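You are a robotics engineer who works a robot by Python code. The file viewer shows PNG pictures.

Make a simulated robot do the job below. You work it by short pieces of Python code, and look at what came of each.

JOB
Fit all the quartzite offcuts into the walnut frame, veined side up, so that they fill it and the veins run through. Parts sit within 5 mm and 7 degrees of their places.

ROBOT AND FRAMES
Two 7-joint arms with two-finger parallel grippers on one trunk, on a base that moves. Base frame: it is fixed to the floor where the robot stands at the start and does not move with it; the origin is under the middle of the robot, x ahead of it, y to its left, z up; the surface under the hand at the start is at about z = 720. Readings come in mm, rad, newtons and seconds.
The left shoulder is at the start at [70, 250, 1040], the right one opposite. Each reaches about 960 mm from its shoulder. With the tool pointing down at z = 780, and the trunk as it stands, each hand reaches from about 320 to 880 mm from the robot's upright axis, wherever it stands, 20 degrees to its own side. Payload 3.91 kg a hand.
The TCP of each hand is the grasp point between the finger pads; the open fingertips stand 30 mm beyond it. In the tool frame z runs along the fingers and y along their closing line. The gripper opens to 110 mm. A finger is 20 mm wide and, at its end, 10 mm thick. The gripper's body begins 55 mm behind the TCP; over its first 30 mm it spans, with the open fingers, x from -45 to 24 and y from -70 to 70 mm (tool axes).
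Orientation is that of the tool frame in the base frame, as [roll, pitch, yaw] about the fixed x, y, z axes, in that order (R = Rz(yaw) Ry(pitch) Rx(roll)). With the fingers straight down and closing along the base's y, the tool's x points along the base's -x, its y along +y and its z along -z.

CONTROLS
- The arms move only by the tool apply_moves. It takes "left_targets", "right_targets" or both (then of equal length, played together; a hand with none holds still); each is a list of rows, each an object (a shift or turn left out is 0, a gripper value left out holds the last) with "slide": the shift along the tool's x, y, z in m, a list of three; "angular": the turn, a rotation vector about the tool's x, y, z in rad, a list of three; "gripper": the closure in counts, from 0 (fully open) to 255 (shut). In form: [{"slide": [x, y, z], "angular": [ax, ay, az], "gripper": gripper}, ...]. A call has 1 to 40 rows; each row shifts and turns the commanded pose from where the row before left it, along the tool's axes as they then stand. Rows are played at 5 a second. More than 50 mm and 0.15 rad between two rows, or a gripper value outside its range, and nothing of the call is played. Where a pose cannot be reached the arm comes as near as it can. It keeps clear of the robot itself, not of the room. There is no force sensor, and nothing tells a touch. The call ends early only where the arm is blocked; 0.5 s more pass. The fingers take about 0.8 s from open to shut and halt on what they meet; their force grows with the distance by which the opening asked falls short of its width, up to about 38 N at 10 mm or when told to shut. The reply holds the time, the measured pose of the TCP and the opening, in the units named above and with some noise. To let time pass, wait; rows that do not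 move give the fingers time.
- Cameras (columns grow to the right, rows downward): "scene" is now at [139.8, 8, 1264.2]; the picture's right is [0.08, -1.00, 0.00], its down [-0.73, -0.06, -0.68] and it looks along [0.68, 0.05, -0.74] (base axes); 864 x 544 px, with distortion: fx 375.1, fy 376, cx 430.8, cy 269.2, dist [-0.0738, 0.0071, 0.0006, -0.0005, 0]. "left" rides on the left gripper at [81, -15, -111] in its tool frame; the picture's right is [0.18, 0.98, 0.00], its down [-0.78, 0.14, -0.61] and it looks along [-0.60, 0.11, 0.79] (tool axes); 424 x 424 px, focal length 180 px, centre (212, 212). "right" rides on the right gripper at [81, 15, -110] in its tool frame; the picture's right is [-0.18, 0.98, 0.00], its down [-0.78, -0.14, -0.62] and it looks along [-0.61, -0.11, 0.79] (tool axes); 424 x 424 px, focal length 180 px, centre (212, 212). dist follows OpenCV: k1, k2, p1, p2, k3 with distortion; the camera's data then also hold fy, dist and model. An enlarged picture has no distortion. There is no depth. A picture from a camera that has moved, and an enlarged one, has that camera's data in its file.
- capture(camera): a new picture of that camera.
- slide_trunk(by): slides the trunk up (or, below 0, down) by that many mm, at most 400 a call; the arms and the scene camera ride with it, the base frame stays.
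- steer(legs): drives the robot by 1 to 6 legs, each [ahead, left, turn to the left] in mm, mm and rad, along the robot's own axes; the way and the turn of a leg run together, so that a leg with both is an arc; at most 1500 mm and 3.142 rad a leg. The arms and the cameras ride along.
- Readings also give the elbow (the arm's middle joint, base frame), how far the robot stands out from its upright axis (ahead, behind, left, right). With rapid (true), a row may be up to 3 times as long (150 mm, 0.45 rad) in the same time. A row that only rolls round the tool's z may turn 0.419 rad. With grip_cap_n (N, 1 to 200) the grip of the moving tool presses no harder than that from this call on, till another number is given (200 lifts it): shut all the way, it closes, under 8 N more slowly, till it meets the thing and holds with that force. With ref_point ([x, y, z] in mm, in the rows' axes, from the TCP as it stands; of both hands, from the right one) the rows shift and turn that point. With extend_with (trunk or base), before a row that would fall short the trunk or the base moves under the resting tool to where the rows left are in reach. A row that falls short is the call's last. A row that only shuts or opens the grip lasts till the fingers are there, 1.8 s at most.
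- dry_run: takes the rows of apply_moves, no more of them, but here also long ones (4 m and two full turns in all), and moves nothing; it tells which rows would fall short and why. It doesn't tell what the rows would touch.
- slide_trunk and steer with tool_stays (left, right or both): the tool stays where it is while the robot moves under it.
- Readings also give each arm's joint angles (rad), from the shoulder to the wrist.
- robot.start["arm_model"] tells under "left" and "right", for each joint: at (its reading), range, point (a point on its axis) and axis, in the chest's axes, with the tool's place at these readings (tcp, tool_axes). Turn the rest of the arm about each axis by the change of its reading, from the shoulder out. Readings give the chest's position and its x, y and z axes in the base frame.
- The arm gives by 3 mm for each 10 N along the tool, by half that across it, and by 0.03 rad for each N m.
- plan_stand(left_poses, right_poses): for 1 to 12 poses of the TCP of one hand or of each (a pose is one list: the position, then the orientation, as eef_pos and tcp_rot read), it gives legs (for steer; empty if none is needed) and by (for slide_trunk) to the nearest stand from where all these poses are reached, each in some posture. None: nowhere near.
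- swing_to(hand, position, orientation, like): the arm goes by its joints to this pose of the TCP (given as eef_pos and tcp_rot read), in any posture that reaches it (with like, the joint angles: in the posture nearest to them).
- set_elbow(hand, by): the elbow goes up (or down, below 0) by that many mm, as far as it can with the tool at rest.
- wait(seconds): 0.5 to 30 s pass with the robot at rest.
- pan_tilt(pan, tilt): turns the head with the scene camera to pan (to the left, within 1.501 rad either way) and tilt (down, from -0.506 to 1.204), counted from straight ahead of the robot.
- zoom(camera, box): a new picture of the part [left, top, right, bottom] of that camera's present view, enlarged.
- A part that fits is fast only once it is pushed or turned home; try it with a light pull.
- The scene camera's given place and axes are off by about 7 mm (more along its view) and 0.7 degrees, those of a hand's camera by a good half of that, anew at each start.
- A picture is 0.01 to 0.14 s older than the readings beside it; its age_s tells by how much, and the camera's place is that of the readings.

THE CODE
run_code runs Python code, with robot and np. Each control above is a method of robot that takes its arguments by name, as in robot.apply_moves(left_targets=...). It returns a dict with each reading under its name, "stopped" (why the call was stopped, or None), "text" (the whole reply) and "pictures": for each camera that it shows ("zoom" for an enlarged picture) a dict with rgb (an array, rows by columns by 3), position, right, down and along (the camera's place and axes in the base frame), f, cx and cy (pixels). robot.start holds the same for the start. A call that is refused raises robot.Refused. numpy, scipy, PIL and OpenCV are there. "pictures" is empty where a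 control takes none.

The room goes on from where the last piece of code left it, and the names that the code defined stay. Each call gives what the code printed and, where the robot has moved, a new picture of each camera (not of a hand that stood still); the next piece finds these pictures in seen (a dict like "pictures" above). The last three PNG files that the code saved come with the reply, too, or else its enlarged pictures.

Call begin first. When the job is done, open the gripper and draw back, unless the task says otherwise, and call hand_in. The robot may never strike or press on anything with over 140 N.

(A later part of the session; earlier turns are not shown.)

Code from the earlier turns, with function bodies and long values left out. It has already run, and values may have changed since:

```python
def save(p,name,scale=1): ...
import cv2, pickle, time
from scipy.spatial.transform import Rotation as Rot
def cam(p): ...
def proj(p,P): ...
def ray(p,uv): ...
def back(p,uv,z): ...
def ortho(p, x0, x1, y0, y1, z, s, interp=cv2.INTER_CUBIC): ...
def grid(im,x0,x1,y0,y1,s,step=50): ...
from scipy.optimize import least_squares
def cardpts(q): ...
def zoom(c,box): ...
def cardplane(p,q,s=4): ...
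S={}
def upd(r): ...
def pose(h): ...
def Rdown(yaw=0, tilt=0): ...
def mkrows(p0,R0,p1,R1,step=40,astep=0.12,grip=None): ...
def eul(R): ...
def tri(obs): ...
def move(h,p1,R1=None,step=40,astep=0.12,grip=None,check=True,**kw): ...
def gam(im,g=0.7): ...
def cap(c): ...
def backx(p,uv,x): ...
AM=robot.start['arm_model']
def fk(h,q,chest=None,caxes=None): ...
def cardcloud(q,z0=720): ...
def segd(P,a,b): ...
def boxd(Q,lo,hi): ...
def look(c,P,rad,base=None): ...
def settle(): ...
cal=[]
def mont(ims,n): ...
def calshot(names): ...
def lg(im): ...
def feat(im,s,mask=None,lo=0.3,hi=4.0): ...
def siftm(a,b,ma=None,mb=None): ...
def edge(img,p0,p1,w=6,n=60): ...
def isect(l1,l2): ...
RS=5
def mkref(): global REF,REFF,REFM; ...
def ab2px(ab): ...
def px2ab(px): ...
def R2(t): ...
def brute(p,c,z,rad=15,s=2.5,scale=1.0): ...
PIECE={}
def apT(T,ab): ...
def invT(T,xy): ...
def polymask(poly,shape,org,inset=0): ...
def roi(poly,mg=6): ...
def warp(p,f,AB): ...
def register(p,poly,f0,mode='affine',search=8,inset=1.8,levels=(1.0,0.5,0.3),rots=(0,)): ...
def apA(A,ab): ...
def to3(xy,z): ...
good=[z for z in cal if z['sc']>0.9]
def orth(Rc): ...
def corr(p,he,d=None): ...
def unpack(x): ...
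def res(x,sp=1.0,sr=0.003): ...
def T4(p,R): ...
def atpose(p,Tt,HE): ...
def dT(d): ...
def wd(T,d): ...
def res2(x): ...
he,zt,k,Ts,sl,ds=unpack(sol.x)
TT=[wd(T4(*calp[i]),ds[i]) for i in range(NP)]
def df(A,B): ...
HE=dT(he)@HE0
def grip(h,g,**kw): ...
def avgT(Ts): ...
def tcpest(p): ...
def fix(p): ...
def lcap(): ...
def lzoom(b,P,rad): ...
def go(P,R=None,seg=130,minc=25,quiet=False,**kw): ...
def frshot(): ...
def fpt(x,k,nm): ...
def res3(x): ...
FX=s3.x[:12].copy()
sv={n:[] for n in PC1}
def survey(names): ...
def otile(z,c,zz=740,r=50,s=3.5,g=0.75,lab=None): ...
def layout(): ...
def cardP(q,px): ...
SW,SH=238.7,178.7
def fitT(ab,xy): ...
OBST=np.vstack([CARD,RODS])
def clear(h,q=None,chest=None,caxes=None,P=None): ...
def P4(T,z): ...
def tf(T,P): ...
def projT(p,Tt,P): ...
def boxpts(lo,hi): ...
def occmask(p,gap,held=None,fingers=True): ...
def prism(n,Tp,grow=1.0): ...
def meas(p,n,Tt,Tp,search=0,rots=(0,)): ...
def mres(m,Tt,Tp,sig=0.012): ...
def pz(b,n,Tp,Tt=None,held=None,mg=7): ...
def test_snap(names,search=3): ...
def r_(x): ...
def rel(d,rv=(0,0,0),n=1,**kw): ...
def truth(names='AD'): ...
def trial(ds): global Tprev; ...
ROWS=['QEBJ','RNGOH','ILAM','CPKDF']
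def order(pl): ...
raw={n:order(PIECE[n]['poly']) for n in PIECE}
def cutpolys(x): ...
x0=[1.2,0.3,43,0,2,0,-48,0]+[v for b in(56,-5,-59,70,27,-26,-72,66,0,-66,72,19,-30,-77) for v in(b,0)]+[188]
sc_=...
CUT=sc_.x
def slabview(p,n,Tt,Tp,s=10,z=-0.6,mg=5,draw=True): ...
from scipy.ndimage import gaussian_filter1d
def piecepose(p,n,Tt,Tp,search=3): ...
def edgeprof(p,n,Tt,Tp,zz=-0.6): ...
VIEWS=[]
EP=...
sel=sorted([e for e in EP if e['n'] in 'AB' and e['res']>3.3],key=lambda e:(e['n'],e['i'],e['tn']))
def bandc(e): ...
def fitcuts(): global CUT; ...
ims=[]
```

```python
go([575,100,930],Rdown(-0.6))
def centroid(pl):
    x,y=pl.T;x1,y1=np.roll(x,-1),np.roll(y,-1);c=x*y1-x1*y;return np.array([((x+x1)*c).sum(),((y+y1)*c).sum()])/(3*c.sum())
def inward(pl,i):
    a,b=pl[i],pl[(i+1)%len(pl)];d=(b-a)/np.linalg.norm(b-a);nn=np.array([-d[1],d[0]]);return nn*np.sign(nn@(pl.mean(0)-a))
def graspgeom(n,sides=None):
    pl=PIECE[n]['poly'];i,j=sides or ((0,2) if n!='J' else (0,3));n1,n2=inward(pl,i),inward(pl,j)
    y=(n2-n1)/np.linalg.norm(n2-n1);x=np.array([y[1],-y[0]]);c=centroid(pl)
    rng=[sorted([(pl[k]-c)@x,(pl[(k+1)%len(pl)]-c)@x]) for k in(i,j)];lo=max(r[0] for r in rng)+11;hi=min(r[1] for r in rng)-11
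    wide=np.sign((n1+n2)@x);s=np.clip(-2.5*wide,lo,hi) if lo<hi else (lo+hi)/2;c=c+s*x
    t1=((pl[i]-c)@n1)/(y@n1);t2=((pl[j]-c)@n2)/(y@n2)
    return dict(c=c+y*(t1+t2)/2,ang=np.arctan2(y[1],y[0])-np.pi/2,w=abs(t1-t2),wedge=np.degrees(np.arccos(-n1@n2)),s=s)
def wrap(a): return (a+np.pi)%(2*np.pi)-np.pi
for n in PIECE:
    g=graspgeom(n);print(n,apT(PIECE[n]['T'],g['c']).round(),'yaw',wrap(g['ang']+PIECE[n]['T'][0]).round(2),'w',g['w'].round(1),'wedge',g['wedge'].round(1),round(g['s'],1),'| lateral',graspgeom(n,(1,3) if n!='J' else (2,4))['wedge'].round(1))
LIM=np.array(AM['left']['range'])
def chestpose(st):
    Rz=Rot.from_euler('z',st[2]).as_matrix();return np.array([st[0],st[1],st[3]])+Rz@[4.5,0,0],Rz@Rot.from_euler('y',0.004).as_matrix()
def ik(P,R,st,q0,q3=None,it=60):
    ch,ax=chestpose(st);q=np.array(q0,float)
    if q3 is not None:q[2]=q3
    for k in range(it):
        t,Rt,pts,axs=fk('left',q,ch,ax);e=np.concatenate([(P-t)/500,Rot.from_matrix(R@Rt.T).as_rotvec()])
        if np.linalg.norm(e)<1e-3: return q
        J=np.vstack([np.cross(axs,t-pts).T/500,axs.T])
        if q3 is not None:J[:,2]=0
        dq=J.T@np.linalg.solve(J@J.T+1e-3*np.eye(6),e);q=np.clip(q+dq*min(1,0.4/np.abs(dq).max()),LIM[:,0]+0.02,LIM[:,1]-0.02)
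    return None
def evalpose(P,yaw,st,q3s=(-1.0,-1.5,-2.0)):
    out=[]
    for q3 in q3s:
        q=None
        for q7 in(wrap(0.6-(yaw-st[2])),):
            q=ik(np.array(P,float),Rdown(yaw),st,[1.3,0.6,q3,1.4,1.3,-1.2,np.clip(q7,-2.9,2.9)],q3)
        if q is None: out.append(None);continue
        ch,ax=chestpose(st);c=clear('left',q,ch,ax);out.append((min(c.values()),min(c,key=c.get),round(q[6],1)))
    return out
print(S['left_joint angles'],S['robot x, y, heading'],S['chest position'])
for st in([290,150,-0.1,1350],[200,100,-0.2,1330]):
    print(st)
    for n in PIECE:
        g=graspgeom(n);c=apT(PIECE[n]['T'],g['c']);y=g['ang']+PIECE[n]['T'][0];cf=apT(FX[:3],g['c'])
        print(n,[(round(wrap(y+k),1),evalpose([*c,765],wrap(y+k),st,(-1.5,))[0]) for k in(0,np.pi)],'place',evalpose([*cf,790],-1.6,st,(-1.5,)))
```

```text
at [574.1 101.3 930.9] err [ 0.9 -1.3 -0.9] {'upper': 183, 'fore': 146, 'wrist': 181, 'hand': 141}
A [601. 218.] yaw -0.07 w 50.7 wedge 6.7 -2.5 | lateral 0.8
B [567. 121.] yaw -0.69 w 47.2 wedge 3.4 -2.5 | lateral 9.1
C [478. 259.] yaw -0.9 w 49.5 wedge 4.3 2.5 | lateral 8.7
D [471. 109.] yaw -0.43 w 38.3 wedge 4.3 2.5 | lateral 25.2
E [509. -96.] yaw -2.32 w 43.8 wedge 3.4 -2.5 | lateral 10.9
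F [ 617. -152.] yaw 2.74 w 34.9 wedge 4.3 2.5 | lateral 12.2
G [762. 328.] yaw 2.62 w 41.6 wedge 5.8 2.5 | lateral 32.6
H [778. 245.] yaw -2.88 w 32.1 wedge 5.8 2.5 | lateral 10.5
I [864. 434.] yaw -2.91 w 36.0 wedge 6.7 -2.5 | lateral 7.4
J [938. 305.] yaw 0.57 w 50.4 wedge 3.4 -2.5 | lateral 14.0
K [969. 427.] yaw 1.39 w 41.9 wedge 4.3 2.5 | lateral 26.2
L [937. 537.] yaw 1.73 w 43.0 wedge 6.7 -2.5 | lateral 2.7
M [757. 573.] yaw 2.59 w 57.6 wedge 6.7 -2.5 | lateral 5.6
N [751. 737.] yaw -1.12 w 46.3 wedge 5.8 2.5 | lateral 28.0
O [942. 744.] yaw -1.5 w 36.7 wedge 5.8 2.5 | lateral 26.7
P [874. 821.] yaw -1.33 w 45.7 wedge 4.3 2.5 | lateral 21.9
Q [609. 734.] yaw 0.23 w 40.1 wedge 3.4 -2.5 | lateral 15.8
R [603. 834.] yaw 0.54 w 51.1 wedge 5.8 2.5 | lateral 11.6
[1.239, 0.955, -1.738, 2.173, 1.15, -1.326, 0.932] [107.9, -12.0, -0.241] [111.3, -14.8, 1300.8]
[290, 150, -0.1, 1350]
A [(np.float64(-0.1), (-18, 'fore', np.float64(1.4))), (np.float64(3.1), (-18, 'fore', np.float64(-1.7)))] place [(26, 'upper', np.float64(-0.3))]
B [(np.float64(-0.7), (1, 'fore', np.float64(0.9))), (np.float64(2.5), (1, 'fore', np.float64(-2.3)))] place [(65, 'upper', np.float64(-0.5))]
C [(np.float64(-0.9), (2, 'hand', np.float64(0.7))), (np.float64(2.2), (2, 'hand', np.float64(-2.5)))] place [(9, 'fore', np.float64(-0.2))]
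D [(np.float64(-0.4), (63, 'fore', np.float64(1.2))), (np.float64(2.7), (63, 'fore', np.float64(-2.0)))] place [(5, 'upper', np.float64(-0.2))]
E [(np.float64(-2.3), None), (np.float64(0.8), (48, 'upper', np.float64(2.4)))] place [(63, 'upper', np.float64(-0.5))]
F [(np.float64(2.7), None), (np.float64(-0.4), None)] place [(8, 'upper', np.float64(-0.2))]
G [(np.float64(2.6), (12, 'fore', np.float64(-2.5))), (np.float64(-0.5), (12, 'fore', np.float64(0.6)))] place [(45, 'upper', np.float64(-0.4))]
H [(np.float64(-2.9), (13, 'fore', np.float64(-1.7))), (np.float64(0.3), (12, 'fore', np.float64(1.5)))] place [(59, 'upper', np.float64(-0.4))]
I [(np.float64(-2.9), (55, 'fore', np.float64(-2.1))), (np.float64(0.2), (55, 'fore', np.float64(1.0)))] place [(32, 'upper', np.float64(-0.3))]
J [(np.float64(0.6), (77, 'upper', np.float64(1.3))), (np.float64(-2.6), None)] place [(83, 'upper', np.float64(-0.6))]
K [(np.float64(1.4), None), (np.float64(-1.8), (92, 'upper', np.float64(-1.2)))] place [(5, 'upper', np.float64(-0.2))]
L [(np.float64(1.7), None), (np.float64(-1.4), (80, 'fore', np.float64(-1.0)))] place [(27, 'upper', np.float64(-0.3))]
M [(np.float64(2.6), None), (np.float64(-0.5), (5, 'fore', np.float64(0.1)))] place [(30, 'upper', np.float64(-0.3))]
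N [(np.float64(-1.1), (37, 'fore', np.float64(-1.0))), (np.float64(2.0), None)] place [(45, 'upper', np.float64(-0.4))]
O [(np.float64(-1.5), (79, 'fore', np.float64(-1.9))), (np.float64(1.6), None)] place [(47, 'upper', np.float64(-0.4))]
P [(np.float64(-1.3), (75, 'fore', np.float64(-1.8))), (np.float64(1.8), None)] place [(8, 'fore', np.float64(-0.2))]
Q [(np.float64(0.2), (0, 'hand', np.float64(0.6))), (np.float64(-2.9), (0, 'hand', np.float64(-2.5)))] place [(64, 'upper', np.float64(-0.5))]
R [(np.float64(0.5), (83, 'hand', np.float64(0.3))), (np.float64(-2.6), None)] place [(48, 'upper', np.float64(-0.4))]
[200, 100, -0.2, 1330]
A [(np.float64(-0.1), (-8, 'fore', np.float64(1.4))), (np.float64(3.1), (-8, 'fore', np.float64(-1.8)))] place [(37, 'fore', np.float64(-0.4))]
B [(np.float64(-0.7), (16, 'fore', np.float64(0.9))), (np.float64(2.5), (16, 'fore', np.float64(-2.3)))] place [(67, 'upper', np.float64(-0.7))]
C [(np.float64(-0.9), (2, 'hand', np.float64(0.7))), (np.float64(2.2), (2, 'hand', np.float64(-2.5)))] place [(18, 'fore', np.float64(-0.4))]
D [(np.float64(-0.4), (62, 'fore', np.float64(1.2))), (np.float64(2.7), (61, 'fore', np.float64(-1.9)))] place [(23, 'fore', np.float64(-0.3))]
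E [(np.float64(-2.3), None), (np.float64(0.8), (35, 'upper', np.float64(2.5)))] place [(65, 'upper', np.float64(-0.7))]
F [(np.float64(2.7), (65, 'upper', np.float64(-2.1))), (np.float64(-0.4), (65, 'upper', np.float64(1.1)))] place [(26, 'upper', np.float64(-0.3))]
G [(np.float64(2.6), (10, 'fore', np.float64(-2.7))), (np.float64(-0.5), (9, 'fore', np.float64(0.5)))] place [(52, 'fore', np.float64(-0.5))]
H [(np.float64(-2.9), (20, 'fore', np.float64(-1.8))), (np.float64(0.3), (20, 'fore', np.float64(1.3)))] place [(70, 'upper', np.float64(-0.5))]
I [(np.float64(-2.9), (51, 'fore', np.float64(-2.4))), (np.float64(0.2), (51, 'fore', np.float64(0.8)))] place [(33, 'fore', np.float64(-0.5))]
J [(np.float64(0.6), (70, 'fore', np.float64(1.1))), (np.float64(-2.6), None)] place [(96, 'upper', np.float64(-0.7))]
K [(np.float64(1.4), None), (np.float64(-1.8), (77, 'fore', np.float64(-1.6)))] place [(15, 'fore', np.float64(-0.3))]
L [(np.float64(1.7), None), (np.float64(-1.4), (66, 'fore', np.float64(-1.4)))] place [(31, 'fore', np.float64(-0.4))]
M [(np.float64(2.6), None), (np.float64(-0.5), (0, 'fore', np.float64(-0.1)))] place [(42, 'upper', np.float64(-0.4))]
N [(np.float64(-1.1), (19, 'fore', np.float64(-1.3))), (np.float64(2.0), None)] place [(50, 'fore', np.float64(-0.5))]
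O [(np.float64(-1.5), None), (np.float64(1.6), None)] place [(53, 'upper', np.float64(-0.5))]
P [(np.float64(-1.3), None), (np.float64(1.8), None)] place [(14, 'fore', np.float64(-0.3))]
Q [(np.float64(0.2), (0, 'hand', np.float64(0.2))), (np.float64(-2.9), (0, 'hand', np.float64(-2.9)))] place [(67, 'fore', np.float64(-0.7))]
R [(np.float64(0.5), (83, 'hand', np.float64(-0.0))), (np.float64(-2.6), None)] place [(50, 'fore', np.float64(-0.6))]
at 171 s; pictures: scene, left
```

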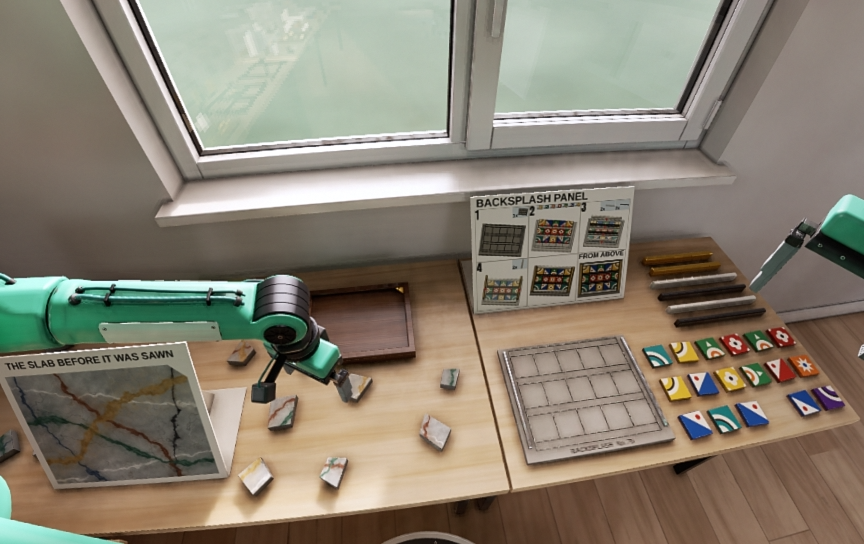

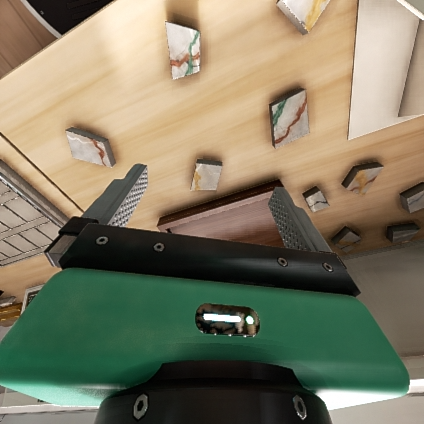

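```python
PIECE['B']['T']=PIECE['B']['T']+[0,65,-58]
def ev(P,yaw,st,q3):
    for q7 in(0.6-(yaw-st[2]),):
        for q0 in([1.3,0.6,q3,1.4,1.3,-1.2,0],[1.5,0.3,q3,1.2,0.8,-1.0,0]):
            q0[6]=np.clip(wrap(q7+1.0),-2.9,2.9);q=ik(np.array(P,float),Rdown(yaw),st,q0,q3,40)
            if q is not None:
                ch,ax=chestpose(st);c=clear('left',q,ch,ax,OBST[::3]);return min(c.values()),min(c,key=c.get)[0],q
    return None
tp={'A':([601,218,765],-0.07),'G':([762,328,765],-0.5),'M':([757,573,765],-0.55),'N':([751,737,765],-1.12),'K':([969,427,765],-1.75),'O':([942,744,765],-1.5),'fr':([870,-50,785],-1.6),'nl':([740,145,785],-1.6),'nr':([730,-50,785],-1.6)}
for st in([110,-12,-0.24],[200,100,-0.2],[290,150,-0.1],[290,160,0.15]):
    for zc in(1300,1400,1500):
        for q3 in(-1.9,-2.4):
            print(st,zc,q3,{k:(lambda r:None if r is None else f'{r[0]}{r[1]}')(ev(P,y,[*st,zc],q3)) for k,(P,y) in tp.items()})
r=upd(robot.set_elbow(hand='left',by=120));print(S['left_joint angles'],S['left_elbow'],S['left_eef_pos'],r['stopped'])
for P in([650,60,930],[780,50,930],[780,50,850],[650,60,930]):
    go(P,Rdown(-1.0));print(S['left_joint angles'],S['left_elbow'])
```

```text
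[110, -12, -0.24] 1300 -1.9 {'A': '21f', 'G': '14f', 'M': '-3f', 'N': None, 'K': None, 'O': None, 'fr': '177u', 'nl': '55f', 'nr': '121u'}
[110, -12, -0.24] 1300 -2.4 {'A': '24f', 'G': '32f', 'M': '8f', 'N': None, 'K': None, 'O': None, 'fr': '210u', 'nl': '98f', 'nr': '216f'}
[110, -12, -0.24] 1400 -1.9 {'A': '29f', 'G': '23f', 'M': None, 'N': None, 'K': None, 'O': None, 'fr': None, 'nl': '78f', 'nr': '173f'}
[110, -12, -0.24] 1400 -2.4 {'A': '33f', 'G': '36h', 'M': None, 'N': None, 'K': None, 'O': None, 'fr': None, 'nl': '100h', 'nr': '234f'}
[110, -12, -0.24] 1500 -1.9 {'A': '35h', 'G': '23f', 'M': None, 'N': None, 'K': None, 'O': None, 'fr': None, 'nl': '100h', 'nr': '244f'}
[110, -12, -0.24] 1500 -2.4 {'A': '35h', 'G': '29f', 'M': None, 'N': None, 'K': None, 'O': None, 'fr': None, 'nl': '100h', 'nr': '262f'}
[200, 100, -0.2] 1300 -1.9 {'A': '-14f', 'G': '30f', 'M': '6f', 'N': '23f', 'K': '97f', 'O': None, 'fr': '125u', 'nl': '56f', 'nr': '95u'}
[200, 100, -0.2] 1300 -2.4 {'A': '1f', 'G': '36h', 'M': '19f', 'N': '27f', 'K': '130f', 'O': None, 'fr': '177u', 'nl': '100h', 'nr': '209u'}
[200, 100, -0.2] 1400 -1.9 {'A': '0f', 'G': '36h', 'M': '17f', 'N': '20f', 'K': None, 'O': None, 'fr': None, 'nl': '68f', 'nr': '135u'}
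[200, 100, -0.2] 1400 -2.4 {'A': '13f', 'G': '36h', 'M': '22h', 'N': '25f', 'K': None, 'O': None, 'fr': None, 'nl': '100h', 'nr': '215f'}
[200, 100, -0.2] 1500 -1.9 {'A': '16f', 'G': '36h', 'M': '21f', 'N': None, 'K': None, 'O': None, 'fr': None, 'nl': '86f', 'nr': '211f'}
[200, 100, -0.2] 1500 -2.4 {'A': '26f', 'G': '36h', 'M': '22h', 'N': None, 'K': None, 'O': None, 'fr': None, 'nl': '100h', 'nr': '229f'}
[290, 150, -0.1] 1300 -1.9 {'A': '-37f', 'G': '36h', 'M': '11f', 'N': '40f', 'K': '124u', 'O': '91f', 'fr': '112u', 'nl': '67f', 'nr': '87u'}
[290, 150, -0.1] 1300 -2.4 {'A': '-5f', 'G': '36h', 'M': '22h', 'N': '43f', 'K': '178f', 'O': '118f', 'fr': '171u', 'nl': '100h', 'nr': '200u'}
[290, 150, -0.1] 1400 -1.9 {'A': '-20f', 'G': '36h', 'M': '22f', 'N': '41f', 'K': '142f', 'O': None, 'fr': None, 'nl': '68f', 'nr': '111u'}
[290, 150, -0.1] 1400 -2.4 {'A': '1f', 'G': '36h', 'M': '22h', 'N': '45f', 'K': '178f', 'O': None, 'fr': None, 'nl': '100h', 'nr': '204u'}
[290, 150, -0.1] 1500 -1.9 {'A': '0f', 'G': '36h', 'M': '22h', 'N': '35f', 'K': None, 'O': None, 'fr': None, 'nl': '78f', 'nr': None}
[290, 150, -0.1] 1500 -2.4 {'A': '13f', 'G': '36h', 'M': '22h', 'N': '39f', 'K': None, 'O': None, 'fr': None, 'nl': '100h', 'nr': None}
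[290, 160, 0.15] 1300 -1.9 {'A': '-23f', 'G': '23f', 'M': '-2f', 'N': '36f', 'K': '89f', 'O': None, 'fr': None, 'nl': '40f', 'nr': None}
[290, 160, 0.15] 1300 -2.4 {'A': '-5f', 'G': '36h', 'M': '22f', 'N': '41f', 'K': '135f', 'O': None, 'fr': None, 'nl': '100h', 'nr': None}
[290, 160, 0.15] 1400 -1.9 {'A': '-6f', 'G': '28f', 'M': '8f', 'N': '34f', 'K': None, 'O': None, 'fr': None, 'nl': '44f', 'nr': None}
[290, 160, 0.15] 1400 -2.4 {'A': '0f', 'G': '36h', 'M': '22h', 'N': '39f', 'K': None, 'O': None, 'fr': None, 'nl': '100f', 'nr': None}
[290, 160, 0.15] 1500 -1.9 {'A': '12f', 'G': '31f', 'M': '15f', 'N': '21f', 'K': None, 'O': None, 'fr': None, 'nl': '65f', 'nr': None}
[290, 160, 0.15] 1500 -2.4 {'A': '14f', 'G': '36h', 'M': '22h', 'N': '25f', 'K': None, 'O': None, 'fr': None, 'nl': '98f', 'nr': None}
[1.717, 0.789, -2.339, 2.166, 1.25, -0.969, 1.082] [586.5, 407.7, 1333.6] [573.6, 102.5, 930.0] None
at [653.2  56.6 932.2] err [-3.2  3.4 -2.2] {'upper': 259, 'fore': 197, 'wrist': 215, 'hand': 166}
[1.642, 0.702, -2.171, 1.918, 1.419, -1.028, 0.489] [606.4, 371.8, 1315.7]
at [776.9  52.  928.9] err [ 3.1 -2.   1.1] {'upper': 244, 'fore': 208, 'wrist': 251, 'hand': 186}
[1.588, 0.606, -2.1, 1.503, 1.627, -1.049, 0.124] [618.9, 335.0, 1302.9]
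at [783.3  48.  849.7] err [-3.3  2.   0.3] {'upper': 192, 'fore': 157, 'wrist': 255, 'hand': 188}
[1.449, 0.539, -2.1, 1.363, 1.578, -0.974, 0.101] [619.8, 313.1, 1251.0]
at [647.9  61.8 929.6] err [ 2.1 -1.8  0.4] {'upper': 256, 'fore': 192, 'wrist': 210, 'hand': 162}
[1.634, 0.717, -2.166, 1.936, 1.401, -1.035, 0.497] [600.9, 378.1, 1312.8]
at 179 s; pictures: scene, left
```

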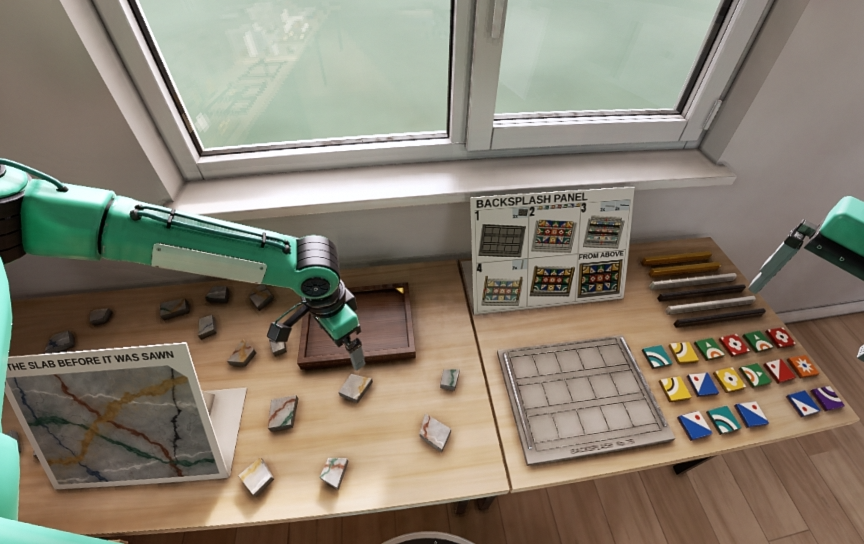

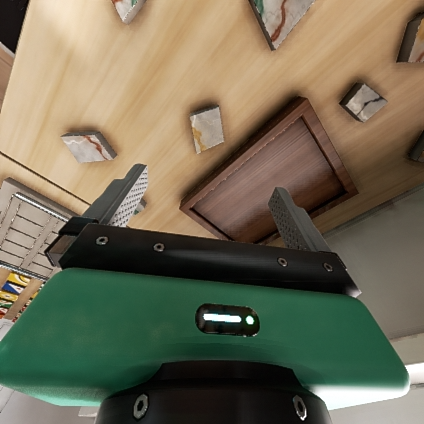

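```python
def bblur(X,sig):
    if sig<6: return cv2.GaussianBlur(X,(0,0),sig)
    h,w=X.shape[:2];s=cv2.resize(X,(w//4,h//4),interpolation=cv2.INTER_AREA)
    return cv2.resize(cv2.GaussianBlur(s,(0,0),sig/4),(w,h),interpolation=cv2.INTER_LINEAR)
CM=np.float32([[1/3,1/3,1/3],[1.5,-1.5,0],[-.5,-.5,1]]);LUT=np.log(np.arange(256,dtype=np.float32)+8)
def feat(im,s,mask=None,lo=0.3,hi=4.0):
    F=cv2.transform(cv2.LUT(np.ascontiguousarray(im),LUT),CM)
    m=np.ones(im.shape[:2],np.float32) if mask is None else mask.astype(np.float32)
    X=np.dstack([F*m[...,None],m]);a=bblur(X,lo*s);b=bblur(X,hi*s)
    return (a[...,:3]/(a[...,3:]+1e-6)-b[...,:3]/(b[...,3:]+1e-6))*m[...,None]
def register(p,poly,f0,mode='affine',search=8,inset=1.8,levels=(1.0,0.5,0.3),rots=(0,)):
    lo,hi,AB=roi(poly,3);M0=polymask(poly,AB.shape[:2],lo,inset)*REFM[lo[1]:hi[1],lo[0]:hi[0]]
    ref=REF[lo[1]:hi[1],lo[0]:hi[0]];c=poly.mean(0);A=np.eye(2);t=np.zeros(2)
    q4=np.float32([[0,0],[AB.shape[1],0],[AB.shape[1],AB.shape[0]],[0,AB.shape[0]]]);Hh,Ww=p['rgb'].shape[:2]
    okim=np.zeros((Hh,Ww),np.uint8);okim[2:-2,2:-2]=1
    if 'occ' in p: okim[p['occ']>0]=0
    def wp(A,t,q,off,sc_,size):
        H=cv2.getPerspectiveTransform(q,f0((px2ab(q*sc_+off)-c)@A.T+c+t).astype(np.float32))
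        return cv2.warpPerspective(p['rgb'],H,size,flags=cv2.INTER_CUBIC|cv2.WARP_INVERSE_MAP),cv2.warpPerspective(okim,H,size,flags=cv2.INTER_NEAREST|cv2.WARP_INVERSE_MAP)
    if search:
        n=int(search*RS/2);best=(-9,)
        Tm=np.tanh(feat(ref,RS,M0,0.5,3)/0.05)[::2,::2].astype(np.float32).copy();m2=M0[::2,::2].astype(np.float32).copy()
        for ro in rots:
            im,ok=wp(R2(ro),np.zeros(2),q4/2,lo-2*n,2,(Tm.shape[1]+2*n,Tm.shape[0]+2*n));Fi=np.tanh(feat(im,RS/2,ok,0.5,3)/0.04).astype(np.float32)
            sc=cv2.matchTemplate(Fi,Tm,cv2.TM_CCORR)/np.sqrt(cv2.matchTemplate((Fi**2).sum(2),m2,cv2.TM_CCORR).clip(10)*(Tm**2).sum())
            _,mx,_,loc=cv2.minMaxLoc(sc)
            if mx>best[0]: best=(mx,ro,-np.array([loc[1]-n,loc[0]-n])*2/RS)
        A=R2(best[1]);t=A@best[2]
    D=(AB-c).astype(np.float32);size=AB.shape[1::-1]
    for sig in levels:
        for it in range(7):
            im,ok=wp(A,t,q4,lo,1,size)
            if it==0:
                M=M0*cv2.erode(ok,np.ones((5,5),np.uint8))
                if M.sum()<0.15*M0.sum(): return None,0
                Fr0=feat(ref,RS,M,sig,3.5);Fr=np.tanh(Fr0/0.15);e=cv2.erode(M,np.ones((3,3),np.uint8))>0;e[1::2]=False;e[:,1::2]=False;d=D[e][:,None,:]
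            Fi=feat(im,RS,M,sig,3.5);g=np.clip(np.sqrt((Fr0[e]**2).sum()/((Fi[e]**2).sum()+1e-9)),0.5,3)
            Fi=np.tanh(Fi*np.float32(g/0.15));Fm=(Fr+Fi)/2
            ga=-cv2.Sobel(Fm,-1,0,1,ksize=1)[e]*RS/2;gb=-cv2.Sobel(Fm,-1,1,0,ksize=1)[e]*RS/2
            J=np.stack([ga,gb,ga*d[...,0],ga*d[...,1],gb*d[...,0],gb*d[...,1]],-1).reshape(-1,6).astype(float)
            r=(Fr[e]-Fi[e]).ravel();w=1/(1+(r/0.15)**2)
            x=np.linalg.solve((J*w[:,None]).T@J+1e-6*np.eye(6),J.T@(r*w))
            t=t+A@x[:2];A=A@(np.eye(2)+x[2:].reshape(2,2))
            if np.abs(x[:2]).max()<0.005 and np.abs(x[2:]).max()<2e-4: break
    sc=(Fr[e]*Fi[e]).sum()/np.sqrt((Fr[e]**2).sum()*(Fi[e]**2).sum())
    if np.abs(np.linalg.det(A)-1)>0.2: sc=0
    return np.hstack([A,(c+t-A@c)[:,None]]),float(sc)*min(1,M.sum()/M0.sum()/0.35)
t0=time.time();v=VIEWS[8];m=meas(v[0],v[1],v[2],v[3],4);print(m['sc'],m['A'],time.time()-t0)
FD=dict(H=179.46,W=239.5,rim=15.5,chz=1.7,zt=753.5,top=6.0)   # top: stone top above rim
TF=P4(FX[:3],FD['zt'])
def fline(side,kind,fd=None):
    fd=fd or FD;ex,z=(fd['rim'],0) if kind=='O' else (0,-fd['chz'])
    nn=np.array([[1,0],[0,-1],[-1,0],[0,1.]])[side];h=(fd['H'] if side%2==0 else fd['W'])/2+ex;L=(fd['W'] if side%2==0 else fd['H'])/2+ex
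    return nn,np.array([-nn[1],nn[0]]),h,L,z
def tiles_for(b,held=None):
    V=tf(TF,boxpts([-110,-140,0],[110,140,0]));uv=projT(b,b['Tt'],V);lo=np.maximum(uv.min(0),0);hi=np.minimum(uv.max(0),[424,270]);out=[];s=150
    for u in np.linspace(lo[0],max(lo[0],hi[0]-s),int(np.ceil((hi[0]-lo[0])/s))):
        for v in np.linspace(lo[1],max(lo[1],hi[1]-s),int(np.ceil((hi[1]-lo[1])/s))):
            u=min(u,424-s);z=atpose(dict(zoom('left',[u,v,u+s,v+s])),b['Tt'],HE);z['Tt']=b['Tt'];z['occ']=occmask(z,b['gap'],held);out.append(z)
    return out
def edgeobs(tl,Tt,w=2.0,placed=()):
    out=[];cp=tf(np.linalg.inv(TF),(Tt@HE)[:3,3]);o=np.arange(-w-1,w+1.01,0.1)
    for z in tl:
        z['occ2']=z['occ'].copy()
        for n in placed: cv2.fillConvexPoly(z['occ2'],cv2.convexHull(np.clip(projT(z,Tt,prism(n,TF@P4(POS[n],FD['top']),0.5)[[*range(len(PIECE[n]['poly']))]]),-2e4,2e4).astype(np.int32)),1)
        if 'lg' not in z: z['lg']=np.log(z['rgb'].astype(np.float32)+6)
    for side in range(4):
        for kind in 'OI':
            nn,d,h,L,zz=fline(side,kind);tn=(cp[:2]@nn-h)/cp[2]
            if tn>(-0.03 if kind=='O' else -0.15): continue
            for s in np.arange(-L+8,L-7,8.):
                if kind=='I' and (nn*h+d*s)@[1,-1]>180: continue
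                if kind=='I' and any(cv2.pointPolygonTest(PIECE[n]['poly'].astype(np.float32),tuple((nn*h+d*s).tolist()),True)>-30 for n in placed): continue
                P=tf(TF,to3(nn*(h+o[None,:,None])+d*(s+np.linspace(-3.5,3.5,15))[:,None,None],zz))
                for z in tl:
                    uv=projT(z,Tt,P).astype(np.float32)
                    if uv.min()<1 or uv.max()>422 or cv2.remap(z['occ2'],uv[...,0],uv[...,1],cv2.INTER_NEAREST).any(): continue
                    v=cv2.remap(z['lg'],uv[...,0],uv[...,1],cv2.INTER_CUBIC).mean(0);v=np.exp(v)/np.exp(v).mean()
                    g=gaussian_filter1d(v[:,1] if kind=='O' else v[:,0],2.0,order=1);g[np.abs(o)>w]=0;k=g.argmax()
                    if g[k]<0.015 or g[k-1]==0 or g[k+1]==0: break
                    off=o[k]+0.1*0.5*(g[k-1]-g[k+1])/(g[k-1]-2*g[k]+g[k+1])
                    u=projT(z,Tt,tf(TF,to3(nn*(h+off)+d*s,zz)))
                    out.append((side,kind,[(u[0]-z['cx'])/z['f'],(u[1]-z['cy'])/z['f'],1],s,off));break
    return out
def eres(E,Tt,fd=None,TF_=None):
    if not E: return np.zeros(0)
    Tc=np.linalg.inv(TF if TF_ is None else TF_)@Tt@HE;D=np.array([e[2] for e in E])@Tc[:3,:3].T;c=Tc[:3,3]
    ln={(s,k):fline(s,k,fd) for s in range(4) for k in 'OI'};N=np.array([ln[e[:2]][0] for e in E]);h=np.array([ln[e[:2]][2] for e in E]);z=np.array([ln[e[:2]][4] for e in E])
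    P=c[:2]+D[:,:2]*((z-c[2])/D[:,2])[:,None];return (P*N).sum(1)-h
POS={}
def rob(r,s): return np.sign(r)*np.sqrt(2*np.log1p((r/s)**2/2))
PRI=np.array([2,2,0.9,.002,.002,.006])
FS=[]
def emptysnap():
    settle();b=lcap();tl=tiles_for(b);Tt=b['Tt']
    for w in(3.5,1.0):
        E=[e for e in edgeobs(tl,Tt,w) if w<2 or e[1]=='O']
        s=least_squares(lambda x:np.concatenate([rob(eres(E,wd(b['Tt'],x)),0.15),x/PRI]),np.zeros(6) if w>2 else s.x,x_scale=PRI);Tt=wd(b['Tt'],s.x)
    r=eres(E,Tt);print(s.x,{(sd,k):(sum(1 for e in E if e[:2]==(sd,k)),np.round(np.median([x for x,e in zip(r,E) if e[:2]==(sd,k)]),2).item(),np.round(np.std([x for x,e in zip(r,E) if e[:2]==(sd,k)]),2).item()) for sd,k in sorted({e[:2] for e in E})})
    FS.append((b,tl,E,Tt))
for P,y in(([810,0,830],-1.6),([850,-30,812],-1.6),([770,80,830],-1.6),([800,60,860],1.55),([810,50,850],0)):
    go(P,Rdown(y));emptysnap()
save(np.zeros((8,8,3),np.uint8),'a.png')
```

```text
0.9478253126144409 [[ 1.     -0.0003  0.0242]
 [-0.0004  1.0001 -0.0262]] 0.345844030380249
at [809.8  -0.1 831.7] err [ 0.2  0.1 -1.7] {'upper': 173, 'fore': 164, 'wrist': 309, 'hand': 238}
[-0.0877  0.0228  0.2434 -0.0012 -0.0055  0.003 ] {(0, 'I'): (18, 0.26, 0.09), (0, 'O'): (19, -0.15, 0.07), (1, 'I'): (16, 0.22, 0.06), (1, 'O'): (22, -0.09, 0.05), (2, 'I'): (15, -0.03, 0.04), (2, 'O'): (15, 0.02, 0.02)}
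at [850.4 -29.1 811. ] err [-0.4 -0.9  1. ] {'upper': 163, 'fore': 170, 'wrist': 351, 'hand': 286}
[-0.8094 -0.1441  0.8638 -0.0006 -0.0046  0.0022] {(0, 'I'): (17, 0.19, 0.1), (0, 'O'): (23, -0.09, 0.41), (1, 'I'): (10, 0.35, 0.06), (1, 'O'): (16, -0.07, 0.05), (2, 'I'): (16, 0.0, 0.06), (2, 'O'): (15, -0.0, 0.03)}
at [769.8  78.9 831.6] err [ 0.2  1.1 -1.6] {'upper': 185, 'fore': 135, 'wrist': 220, 'hand': 149}
[ 0.3065 -1.1024 -0.2836  0.0012 -0.0028  0.0035] {(0, 'I'): (14, 0.22, 0.05), (0, 'O'): (16, -0.11, 0.02), (2, 'I'): (24, -0.02, 0.05), (2, 'O'): (20, 0.02, 0.04), (3, 'O'): (23, -0.0, 0.05)}
Traceback (most recent call last):
  File "code43", line 103, in <module>
    go(P,Rdown(y));emptysnap()
    ~~^^^^^^^^^^^^
  File "code25", line 16, in go
    if 'every row is in reach' not in d['text']: raise RuntimeError(d['text'])
                                                 ^^^^^^^^^^^^^^^^^^^^^^^^^^^^^
RuntimeError: left hand would fall short: row 20, 21, 22, 23, 24, 25 (row 20: joint 7 at its end (1 is at the shoulder); short by 1.0 mm and 0.07 rad; another posture of the arm reaches the last pose; with extend_with the robot looks for a place from which the rows are in reach)
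at 186 s; pictures: scene, left, 509_zoom.png, 510_zoom.png, 511_zoom.png
```

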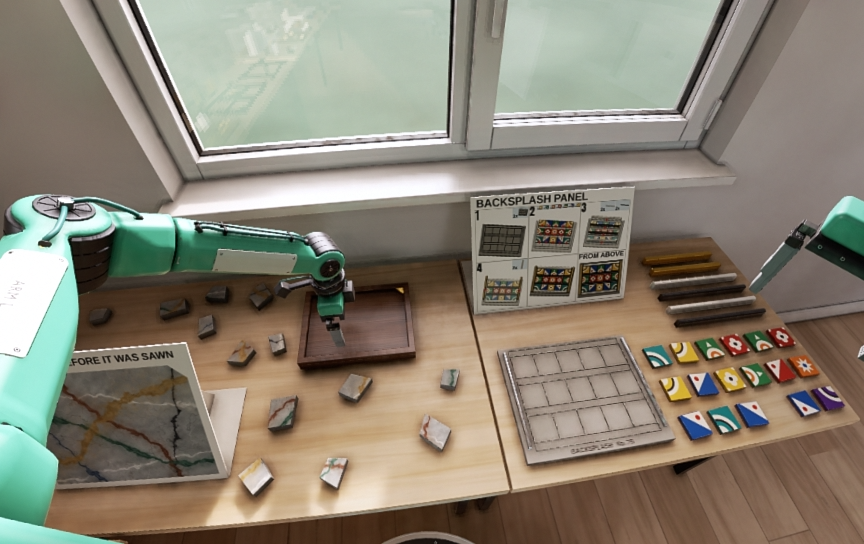

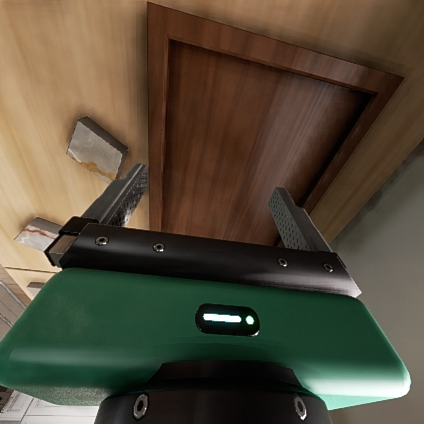

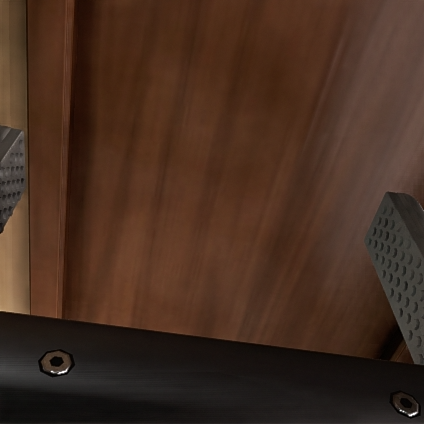

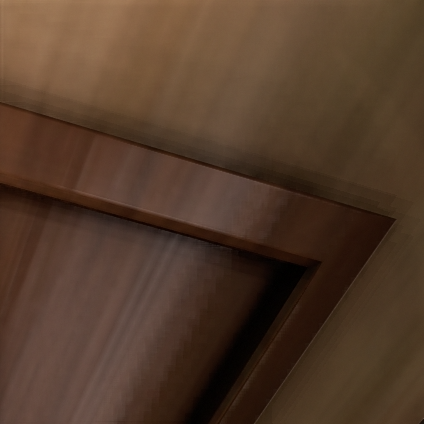

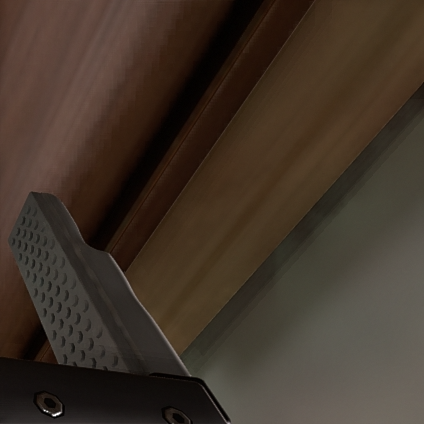

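```python
def yawof(R): return np.arctan2(-R[0,1],R[1,1])
def Rz(a): return Rot.from_euler('z',a).as_matrix()
def pathrows(P,R,step=40,astep=0.13,turn=None,start=None):
    p0,R0=start or pose('left');dy=wrap(yawof(R)-yawof(R0));q7=S['left_joint angles'][6]
    if turn is not None: dy=turn
    elif abs(q7+dy)>2.85 and abs(q7+dy-np.sign(dy)*2*np.pi)<abs(q7+dy): dy-=np.sign(dy)*2*np.pi
    rv=Rot.from_matrix((Rz(dy)@R0).T@R).as_rotvec();P=np.array(P,float)
    n=max(1,int(np.ceil(max(np.linalg.norm(P-p0)/step,np.hypot(dy,np.linalg.norm(rv))/astep))));rows=[];Rp=R0
    for i in range(1,n+1):
        Rn=Rz(dy*i/n)@R0@Rot.from_rotvec(rv*i/n).as_matrix()
        rows.append({'slide':(Rp.T@(P-p0)/n/1000).tolist(),'angular':Rot.from_matrix(Rp.T@Rn).as_rotvec().tolist()});Rp=Rn
    return rows
def handclear(t,R,gap,P=None):
    Q=((OBST if P is None else P)-t)@R;g=gap/2
    return min(boxd(Q,[-50,-70,-125],[30,70,-55]),boxd(Q,[-12,-g-18,-55],[12,g+18,10]),boxd(Q,[-11,-g-11,0],[11,g+11,30]),boxd(Q,[30,-40,-150],[108,10,-95]))
def clear(h,q=None,chest=None,caxes=None,P=None,gap=None):
    if q is None: q=S[h+'_joint angles']
    if P is None: P=OBST
    t,R,pts,axs=fk(h,q,chest,caxes)
    if chest is None: d=pose(h)[0]-t; t=t+d; pts=pts+d*np.array([0,0,.2,.5,.7,1,1])[:,None]
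    return dict(upper=round(segd(P,pts[1],pts[3])-75),fore=round(min(segd(P,pts[3],pts[4])-62,segd(P,pts[4],pts[5])-52)),wrist=round(min(segd(P,pts[5],t-R[:,2]*100)-42,segd(P,pts[5]-axs[5]*20,pts[5]+axs[5]*20)-42)),
       hand=round(handclear(t,R,S['left_finger_gap'] if gap is None else gap,P)))
def simrows(rows,gap=None):
    q=np.array(S['left_joint angles']);ch=np.array(S['chest position']);ax=np.array(S['chest axes']).T
    t,R,_,_=fk('left',q,ch,ax);off=pose('left')[0]-t;out=[]
    for row in rows:
        P=t+R@np.array(row.get('slide',[0,0,0]))*1000;Rg=R@Rot.from_rotvec(row.get('angular',[0,0,0])).as_matrix()
        for k in range(4):
            t,R,pts,axs=fk('left',q,ch,ax);e=np.concatenate([(P-t)/500,Rot.from_matrix(Rg@R.T).as_rotvec()]);J=np.vstack([np.cross(axs,t-pts).T/500,axs.T])
            q=q+J.T@np.linalg.solve(J@J.T+1e-4*np.eye(6),e)
        t,R=P,Rg;out.append(clear('left',q,ch+off*0.8,ax,OBST[::2],gap))
    return out,q
def go(P,R=None,minc=20,quiet=False,step=40,astep=0.13,turn=None,**kw):
    if R is None:R=pose('left')[1]
    rows=pathrows(P,R,step,astep,turn)
    for i in range(0,1):
        d=robot.dry_run(left_targets=rows[:40])
        if 'every row is in reach' not in d['text']: raise RuntimeError(d['text'])
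    i=0
    while i<len(rows):
        c0=min(clear('left').values());sim,q=simrows(rows[i:]);cm=[min(s.values()) for s in sim]
        if min(cm)<minc and min(cm)<c0-2: raise RuntimeError('would come near the card: %s'%sim[int(np.argmin(cm))])
        n=1
        while n<min(len(cm),40) and cm[n]>minc+6*(n+1): n+=1
        r=upd(robot.apply_moves(left_targets=rows[i:i+n],**kw));i+=n
        if r['stopped'] or 'short' in r['text']: raise RuntimeError('stopped '+str(r['stopped'])+r['text'])
    if not quiet: print('at',pose('left')[0],'yaw',round(yawof(pose('left')[1]),2),clear('left'),'q',np.round(S['left_joint angles'],1))
    return r
for P,y in(([810,50,850],0),([800,60,860],0.9),([790,20,820],-2.4),([800,40,880],-3.1)):
    try: go(P,Rdown(y));emptysnap()
    except RuntimeError as e: print(e)
def rF(x):
    fd=dict(H=x[3],W=x[4],rim=x[5],chz=x[6]);TF_=P4(x[:3],x[7]);out=[]
    for i,(b,tl,E,Tt) in enumerate(FS):
        d=x[8+6*i:14+6*i];out+=[rob(eres(E,wd(b['Tt'],d),fd,TF_),0.15)*0.6,d/[.7,.7,.7,.0015,.0015,.0015]]
    return np.concatenate(out)
sF=least_squares(rF,np.concatenate([FX[:3],[179.5,239.5,15.5,1.7,753.5],np.zeros(6*len(FS))]),x_scale='jac')
print(sF.x[:8],np.sqrt(np.diag(np.linalg.inv(sF.jac.T@sF.jac)))[:8]);print(sF.x[8:].reshape(-1,6))
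x=sF.x
for i,(b,tl,E,Tt) in enumerate(FS):
    r=eres(E,wd(b['Tt'],x[8+6*i:14+6*i]),dict(H=x[3],W=x[4],rim=x[5],chz=x[6]),P4(x[:3],x[7]));print({f'{sd}{k}':np.round(np.median([v for v,e in zip(r,E) if e[:2]==(sd,k)]),2).item() for sd,k in sorted({e[:2] for e in E})})
save(np.zeros((8,8,3),np.uint8),'a.png')
```

```text
at [811.7  53.1 848. ] yaw 0.0 {'upper': 182, 'fore': 154, 'wrist': 264, 'hand': 232} q [ 1.4  0.5 -2.1  1.3  1.6 -1.   1. ]
[-0.4287 -0.7667 -0.2483  0.0004  0.0017  0.0035] {(0, 'I'): (24, 0.33, 0.09), (0, 'O'): (25, -0.07, 0.03), (1, 'I'): (17, 0.03, 0.22), (1, 'O'): (19, -0.04, 0.02), (2, 'O'): (23, 0.04, 0.03), (3, 'I'): (13, -0.11, 0.04), (3, 'O'): (16, 0.05, 0.06)}
at [798.5  57.9 858.3] yaw 0.9 {'upper': 194, 'fore': 159, 'wrist': 253, 'hand': 213} q [ 1.5  0.6 -2.1  1.3  1.6 -1.   1.9]
[ 0.4617  0.024   0.2079  0.0004 -0.0009  0.0022] {(0, 'I'): (18, 0.39, 0.12), (0, 'O'): (20, -0.04, 0.06), (1, 'I'): (9, 0.12, 0.17), (1, 'O'): (10, -0.24, 0.01), (2, 'I'): (23, -0.02, 0.03), (2, 'O'): (25, 0.06, 0.02), (3, 'I'): (13, -0.1, 0.06), (3, 'O'): (10, 0.01, 0.02)}
at [789.2  19.8 820.1] yaw -2.4 {'upper': 163, 'fore': 144, 'wrist': 281, 'hand': 251} q [ 1.4  0.5 -2.1  1.3  1.6 -1.  -1.3]
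[-0.279  -0.0474  0.3504 -0.0012 -0.0039  0.0011] {(0, 'I'): (16, 0.49, 0.24), (0, 'O'): (19, 0.0, 0.17), (1, 'I'): (8, -0.02, 0.1), (1, 'O'): (9, -0.19, 0.13), (2, 'I'): (20, 0.04, 0.28), (2, 'O'): (16, 0.04, 0.05), (3, 'I'): (6, -0.14, 0.01), (3, 'O'): (3, -0.08, 0.01)}
at [800.9  40.4 878.9] yaw -3.1 {'upper': 197, 'fore': 170, 'wrist': 269, 'hand': 226} q [ 1.5  0.5 -2.   1.3  1.6 -1.  -2. ]
[-0.218  -0.1018  0.514  -0.0036  0.0015  0.0032] {(0, 'O'): (12, -0.08, 0.35), (1, 'I'): (12, 0.31, 0.09), (1, 'O'): (17, -0.04, 0.11), (2, 'I'): (23, 0.11, 0.12), (2, 'O'): (24, -0.1, 0.05), (3, 'I'): (19, -0.02, 0.02), (3, 'O'): (21, 0.05, 0.03)}
[ -0.0483 806.6985  46.9521 180.3052 240.1187  15.6941   1.2188 752.2089] [0.0006 0.2727 0.2813 0.6826 0.9026 0.0857 0.1021 0.7907]
[[ 0.2468  0.4496  0.0782  0.0001 -0.0033 -0.0004]
 [-0.3929  0.1441  0.5105  0.0002 -0.0027 -0.0006]
 [ 0.6113 -0.411  -0.1936  0.0007 -0.0007  0.0008]
 [-0.8333 -0.49   -0.559   0.     -0.0008  0.0011]
 [ 0.3999  0.1431  0.0412 -0.0008 -0.0015 -0.0001]
 [ 0.29    0.2634  0.0142 -0.0008 -0.002  -0.0005]
 [-0.3185 -0.0991  0.1106 -0.002  -0.     -0.0002]]
{'0I': 0.15, '0O': -0.09, '1I': 0.05, '1O': -0.02, '2I': -0.11, '2O': 0.08}
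{'0I': 0.15, '0O': -0.08, '1I': 0.17, '1O': -0.05, '2I': -0.14, '2O': 0.13}
{'0I': 0.05, '0O': -0.04, '2I': -0.03, '2O': 0.03, '3O': 0.01}
{'0I': 0.03, '0O': -0.08, '1I': -0.0, '1O': 0.01, '2O': -0.02, '3I': -0.16, '3O': 0.17}
{'0I': 0.08, '0O': -0.07, '1I': 0.27, '1O': -0.07, '2I': -0.03, '2O': 0.04, '3I': -0.21, '3O': 0.15}
{'0I': 0.4, '0O': -0.02, '1I': 0.0, '1O': -0.04, '2I': -0.15, '2O': 0.14, '3I': -0.13, '3O': 0.05}
{'0O': -0.77, '1I': 0.18, '1O': -0.04, '2I': 0.02, '2O': -0.01, '3I': -0.08, '3O': 0.1}
at 201 s; pictures: scene, left, a.png
```

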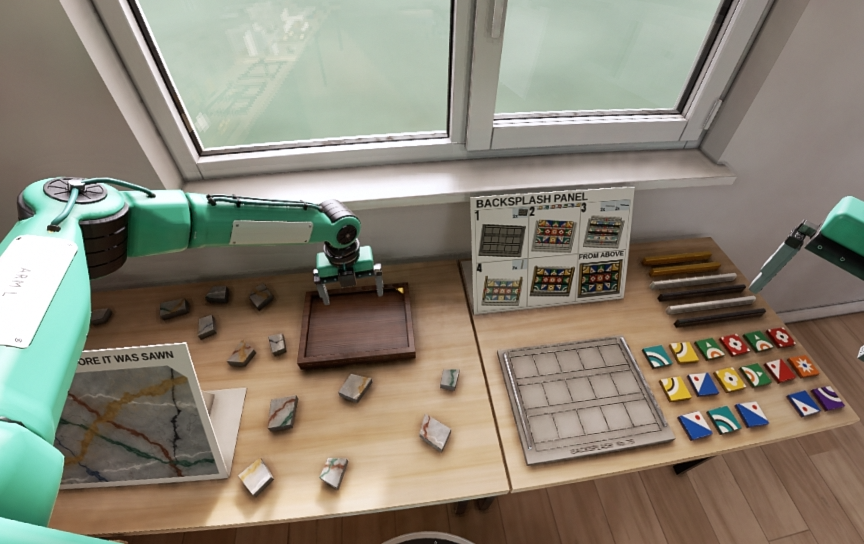

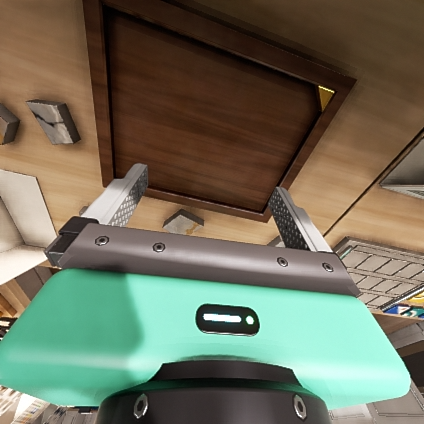

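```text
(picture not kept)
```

```python
FD.update(H=x[3],W=x[4],rim=x[5],chz=x[6],zt=x[7],top=6.2);FX[:3]=x[:3];TF=P4(FX[:3],FD['zt'])
def drive(x,y,th):
    bx,by,h=S['robot x, y, heading'];d=R2(h).T@np.array([x-bx,y-by]);legs=[]
    if np.linalg.norm(d)>8: legs.append([float(d[0]),float(d[1]),0.])
    if abs(th-h)>0.02: legs.append([0.,0.,float(th-h)])
    if legs:
        r=upd(robot.steer(legs=legs))
        if r['stopped']: raise RuntimeError(r['text'])
    print('base',S['robot x, y, heading'],'tcp',S['left_eef_pos'],clear('left'))
go([600,30,1100],Rdown(-0.8))
drive(290,150,-0.1)
go([800,400,1100],Rdown(0,0.0));settle();sl1=lcap();zs1=lzoom(sl1,[1020,480,975],70)
go([850,560,1130],Rdown(0,-0.35));settle();sl2=lcap();zs2=lzoom(sl2,[1020,480,975],70)
save(mont([zs1['rgb'],zs2['rgb']],2),'a.png',1.7)
```

```text
at [ 600.2   31.5 1099.3] yaw -0.81 {'upper': 339, 'fore': 321, 'wrist': 312, 'hand': 240} q [ 1.9  0.7 -2.   2.2  1.7 -1.3  0.8]
base [291.2, 140.3, -0.102] tcp [771.8, 261.7, 1100.5] {'upper': 307, 'fore': 286, 'wrist': 216, 'hand': 149}
at [ 799.1  401.1 1102.3] yaw 0.0 {'upper': 308, 'fore': 293, 'wrist': 225, 'hand': 164} q [ 2.   1.1 -2.1  2.1  1.7 -1.4  1.1]
at [ 850.4  559.2 1130.6] yaw 0.0 {'upper': 240, 'fore': 254, 'wrist': 249, 'hand': 209} q [ 2.   1.5 -2.   2.1  1.4 -1.3  0.7]
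at 212 s; pictures: scene, right, left, a.png
```

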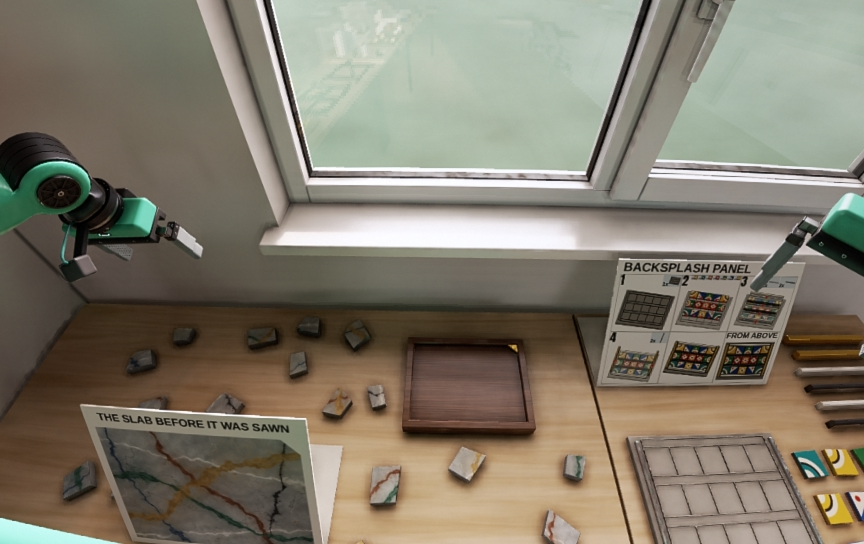

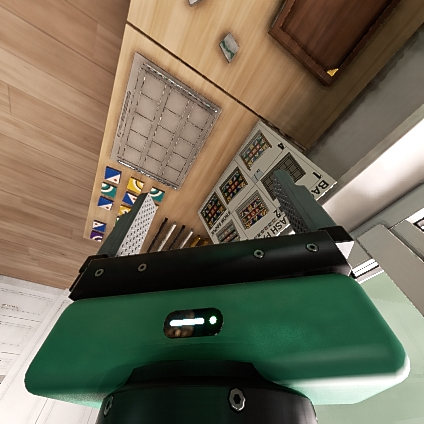

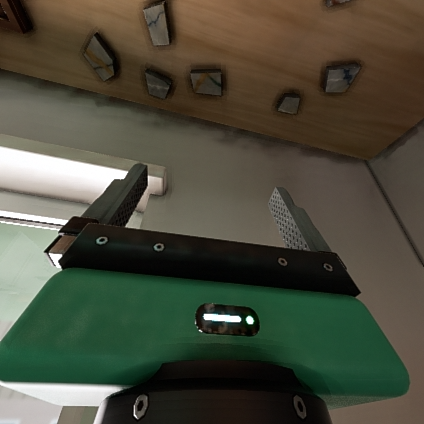

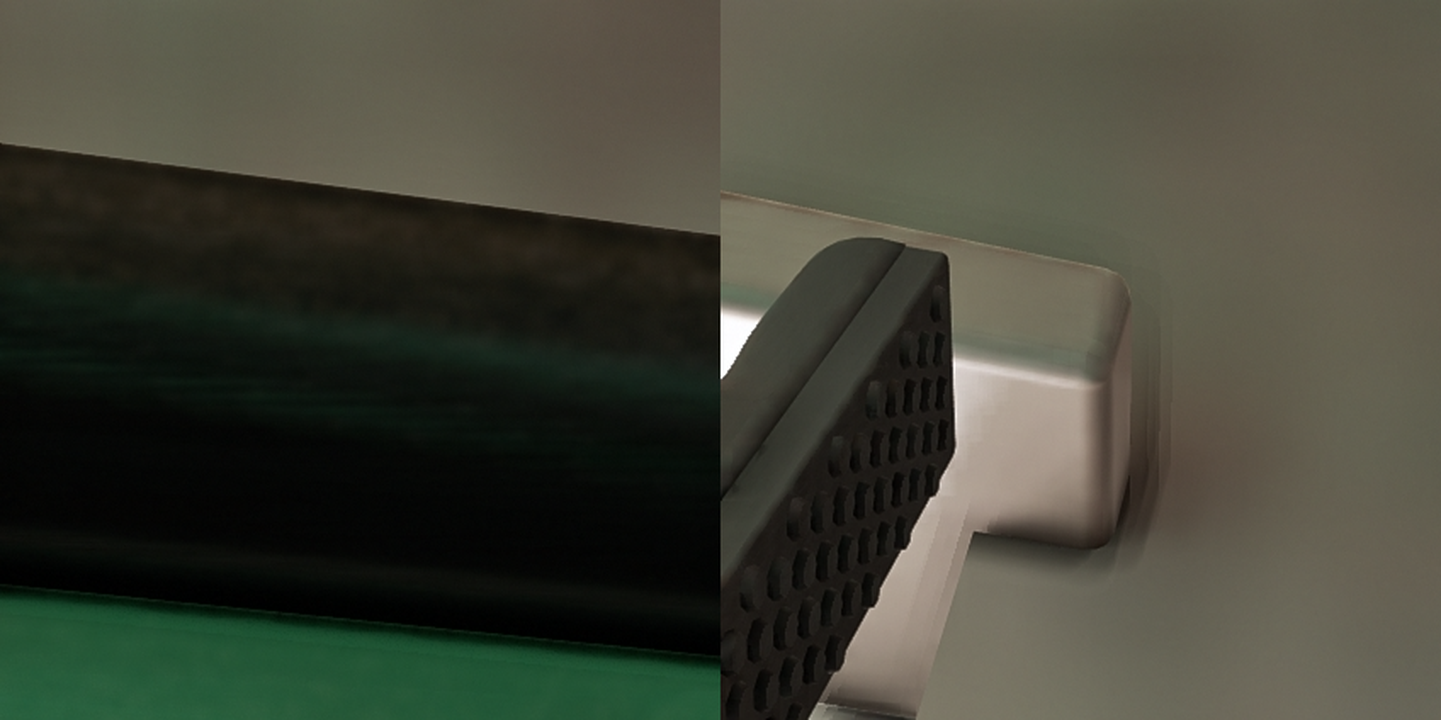

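```python
go([830,380,1080],Rdown(0,-0.55));settle();sl3=lcap();zs3=lzoom(sl3,[1020,480,975],70)
save(mont([zs2['rgb'],zs3['rgb']],2),'a.png',1.7)
```

```text
at [ 827.7  379.7 1081. ] yaw -0.0 {'upper': 292, 'fore': 221, 'wrist': 183, 'hand': 129} q [ 1.9  1.1 -2.1  2.3  0.9 -1.2  1.5]
at 215 s; pictures: scene, left, a.png
```

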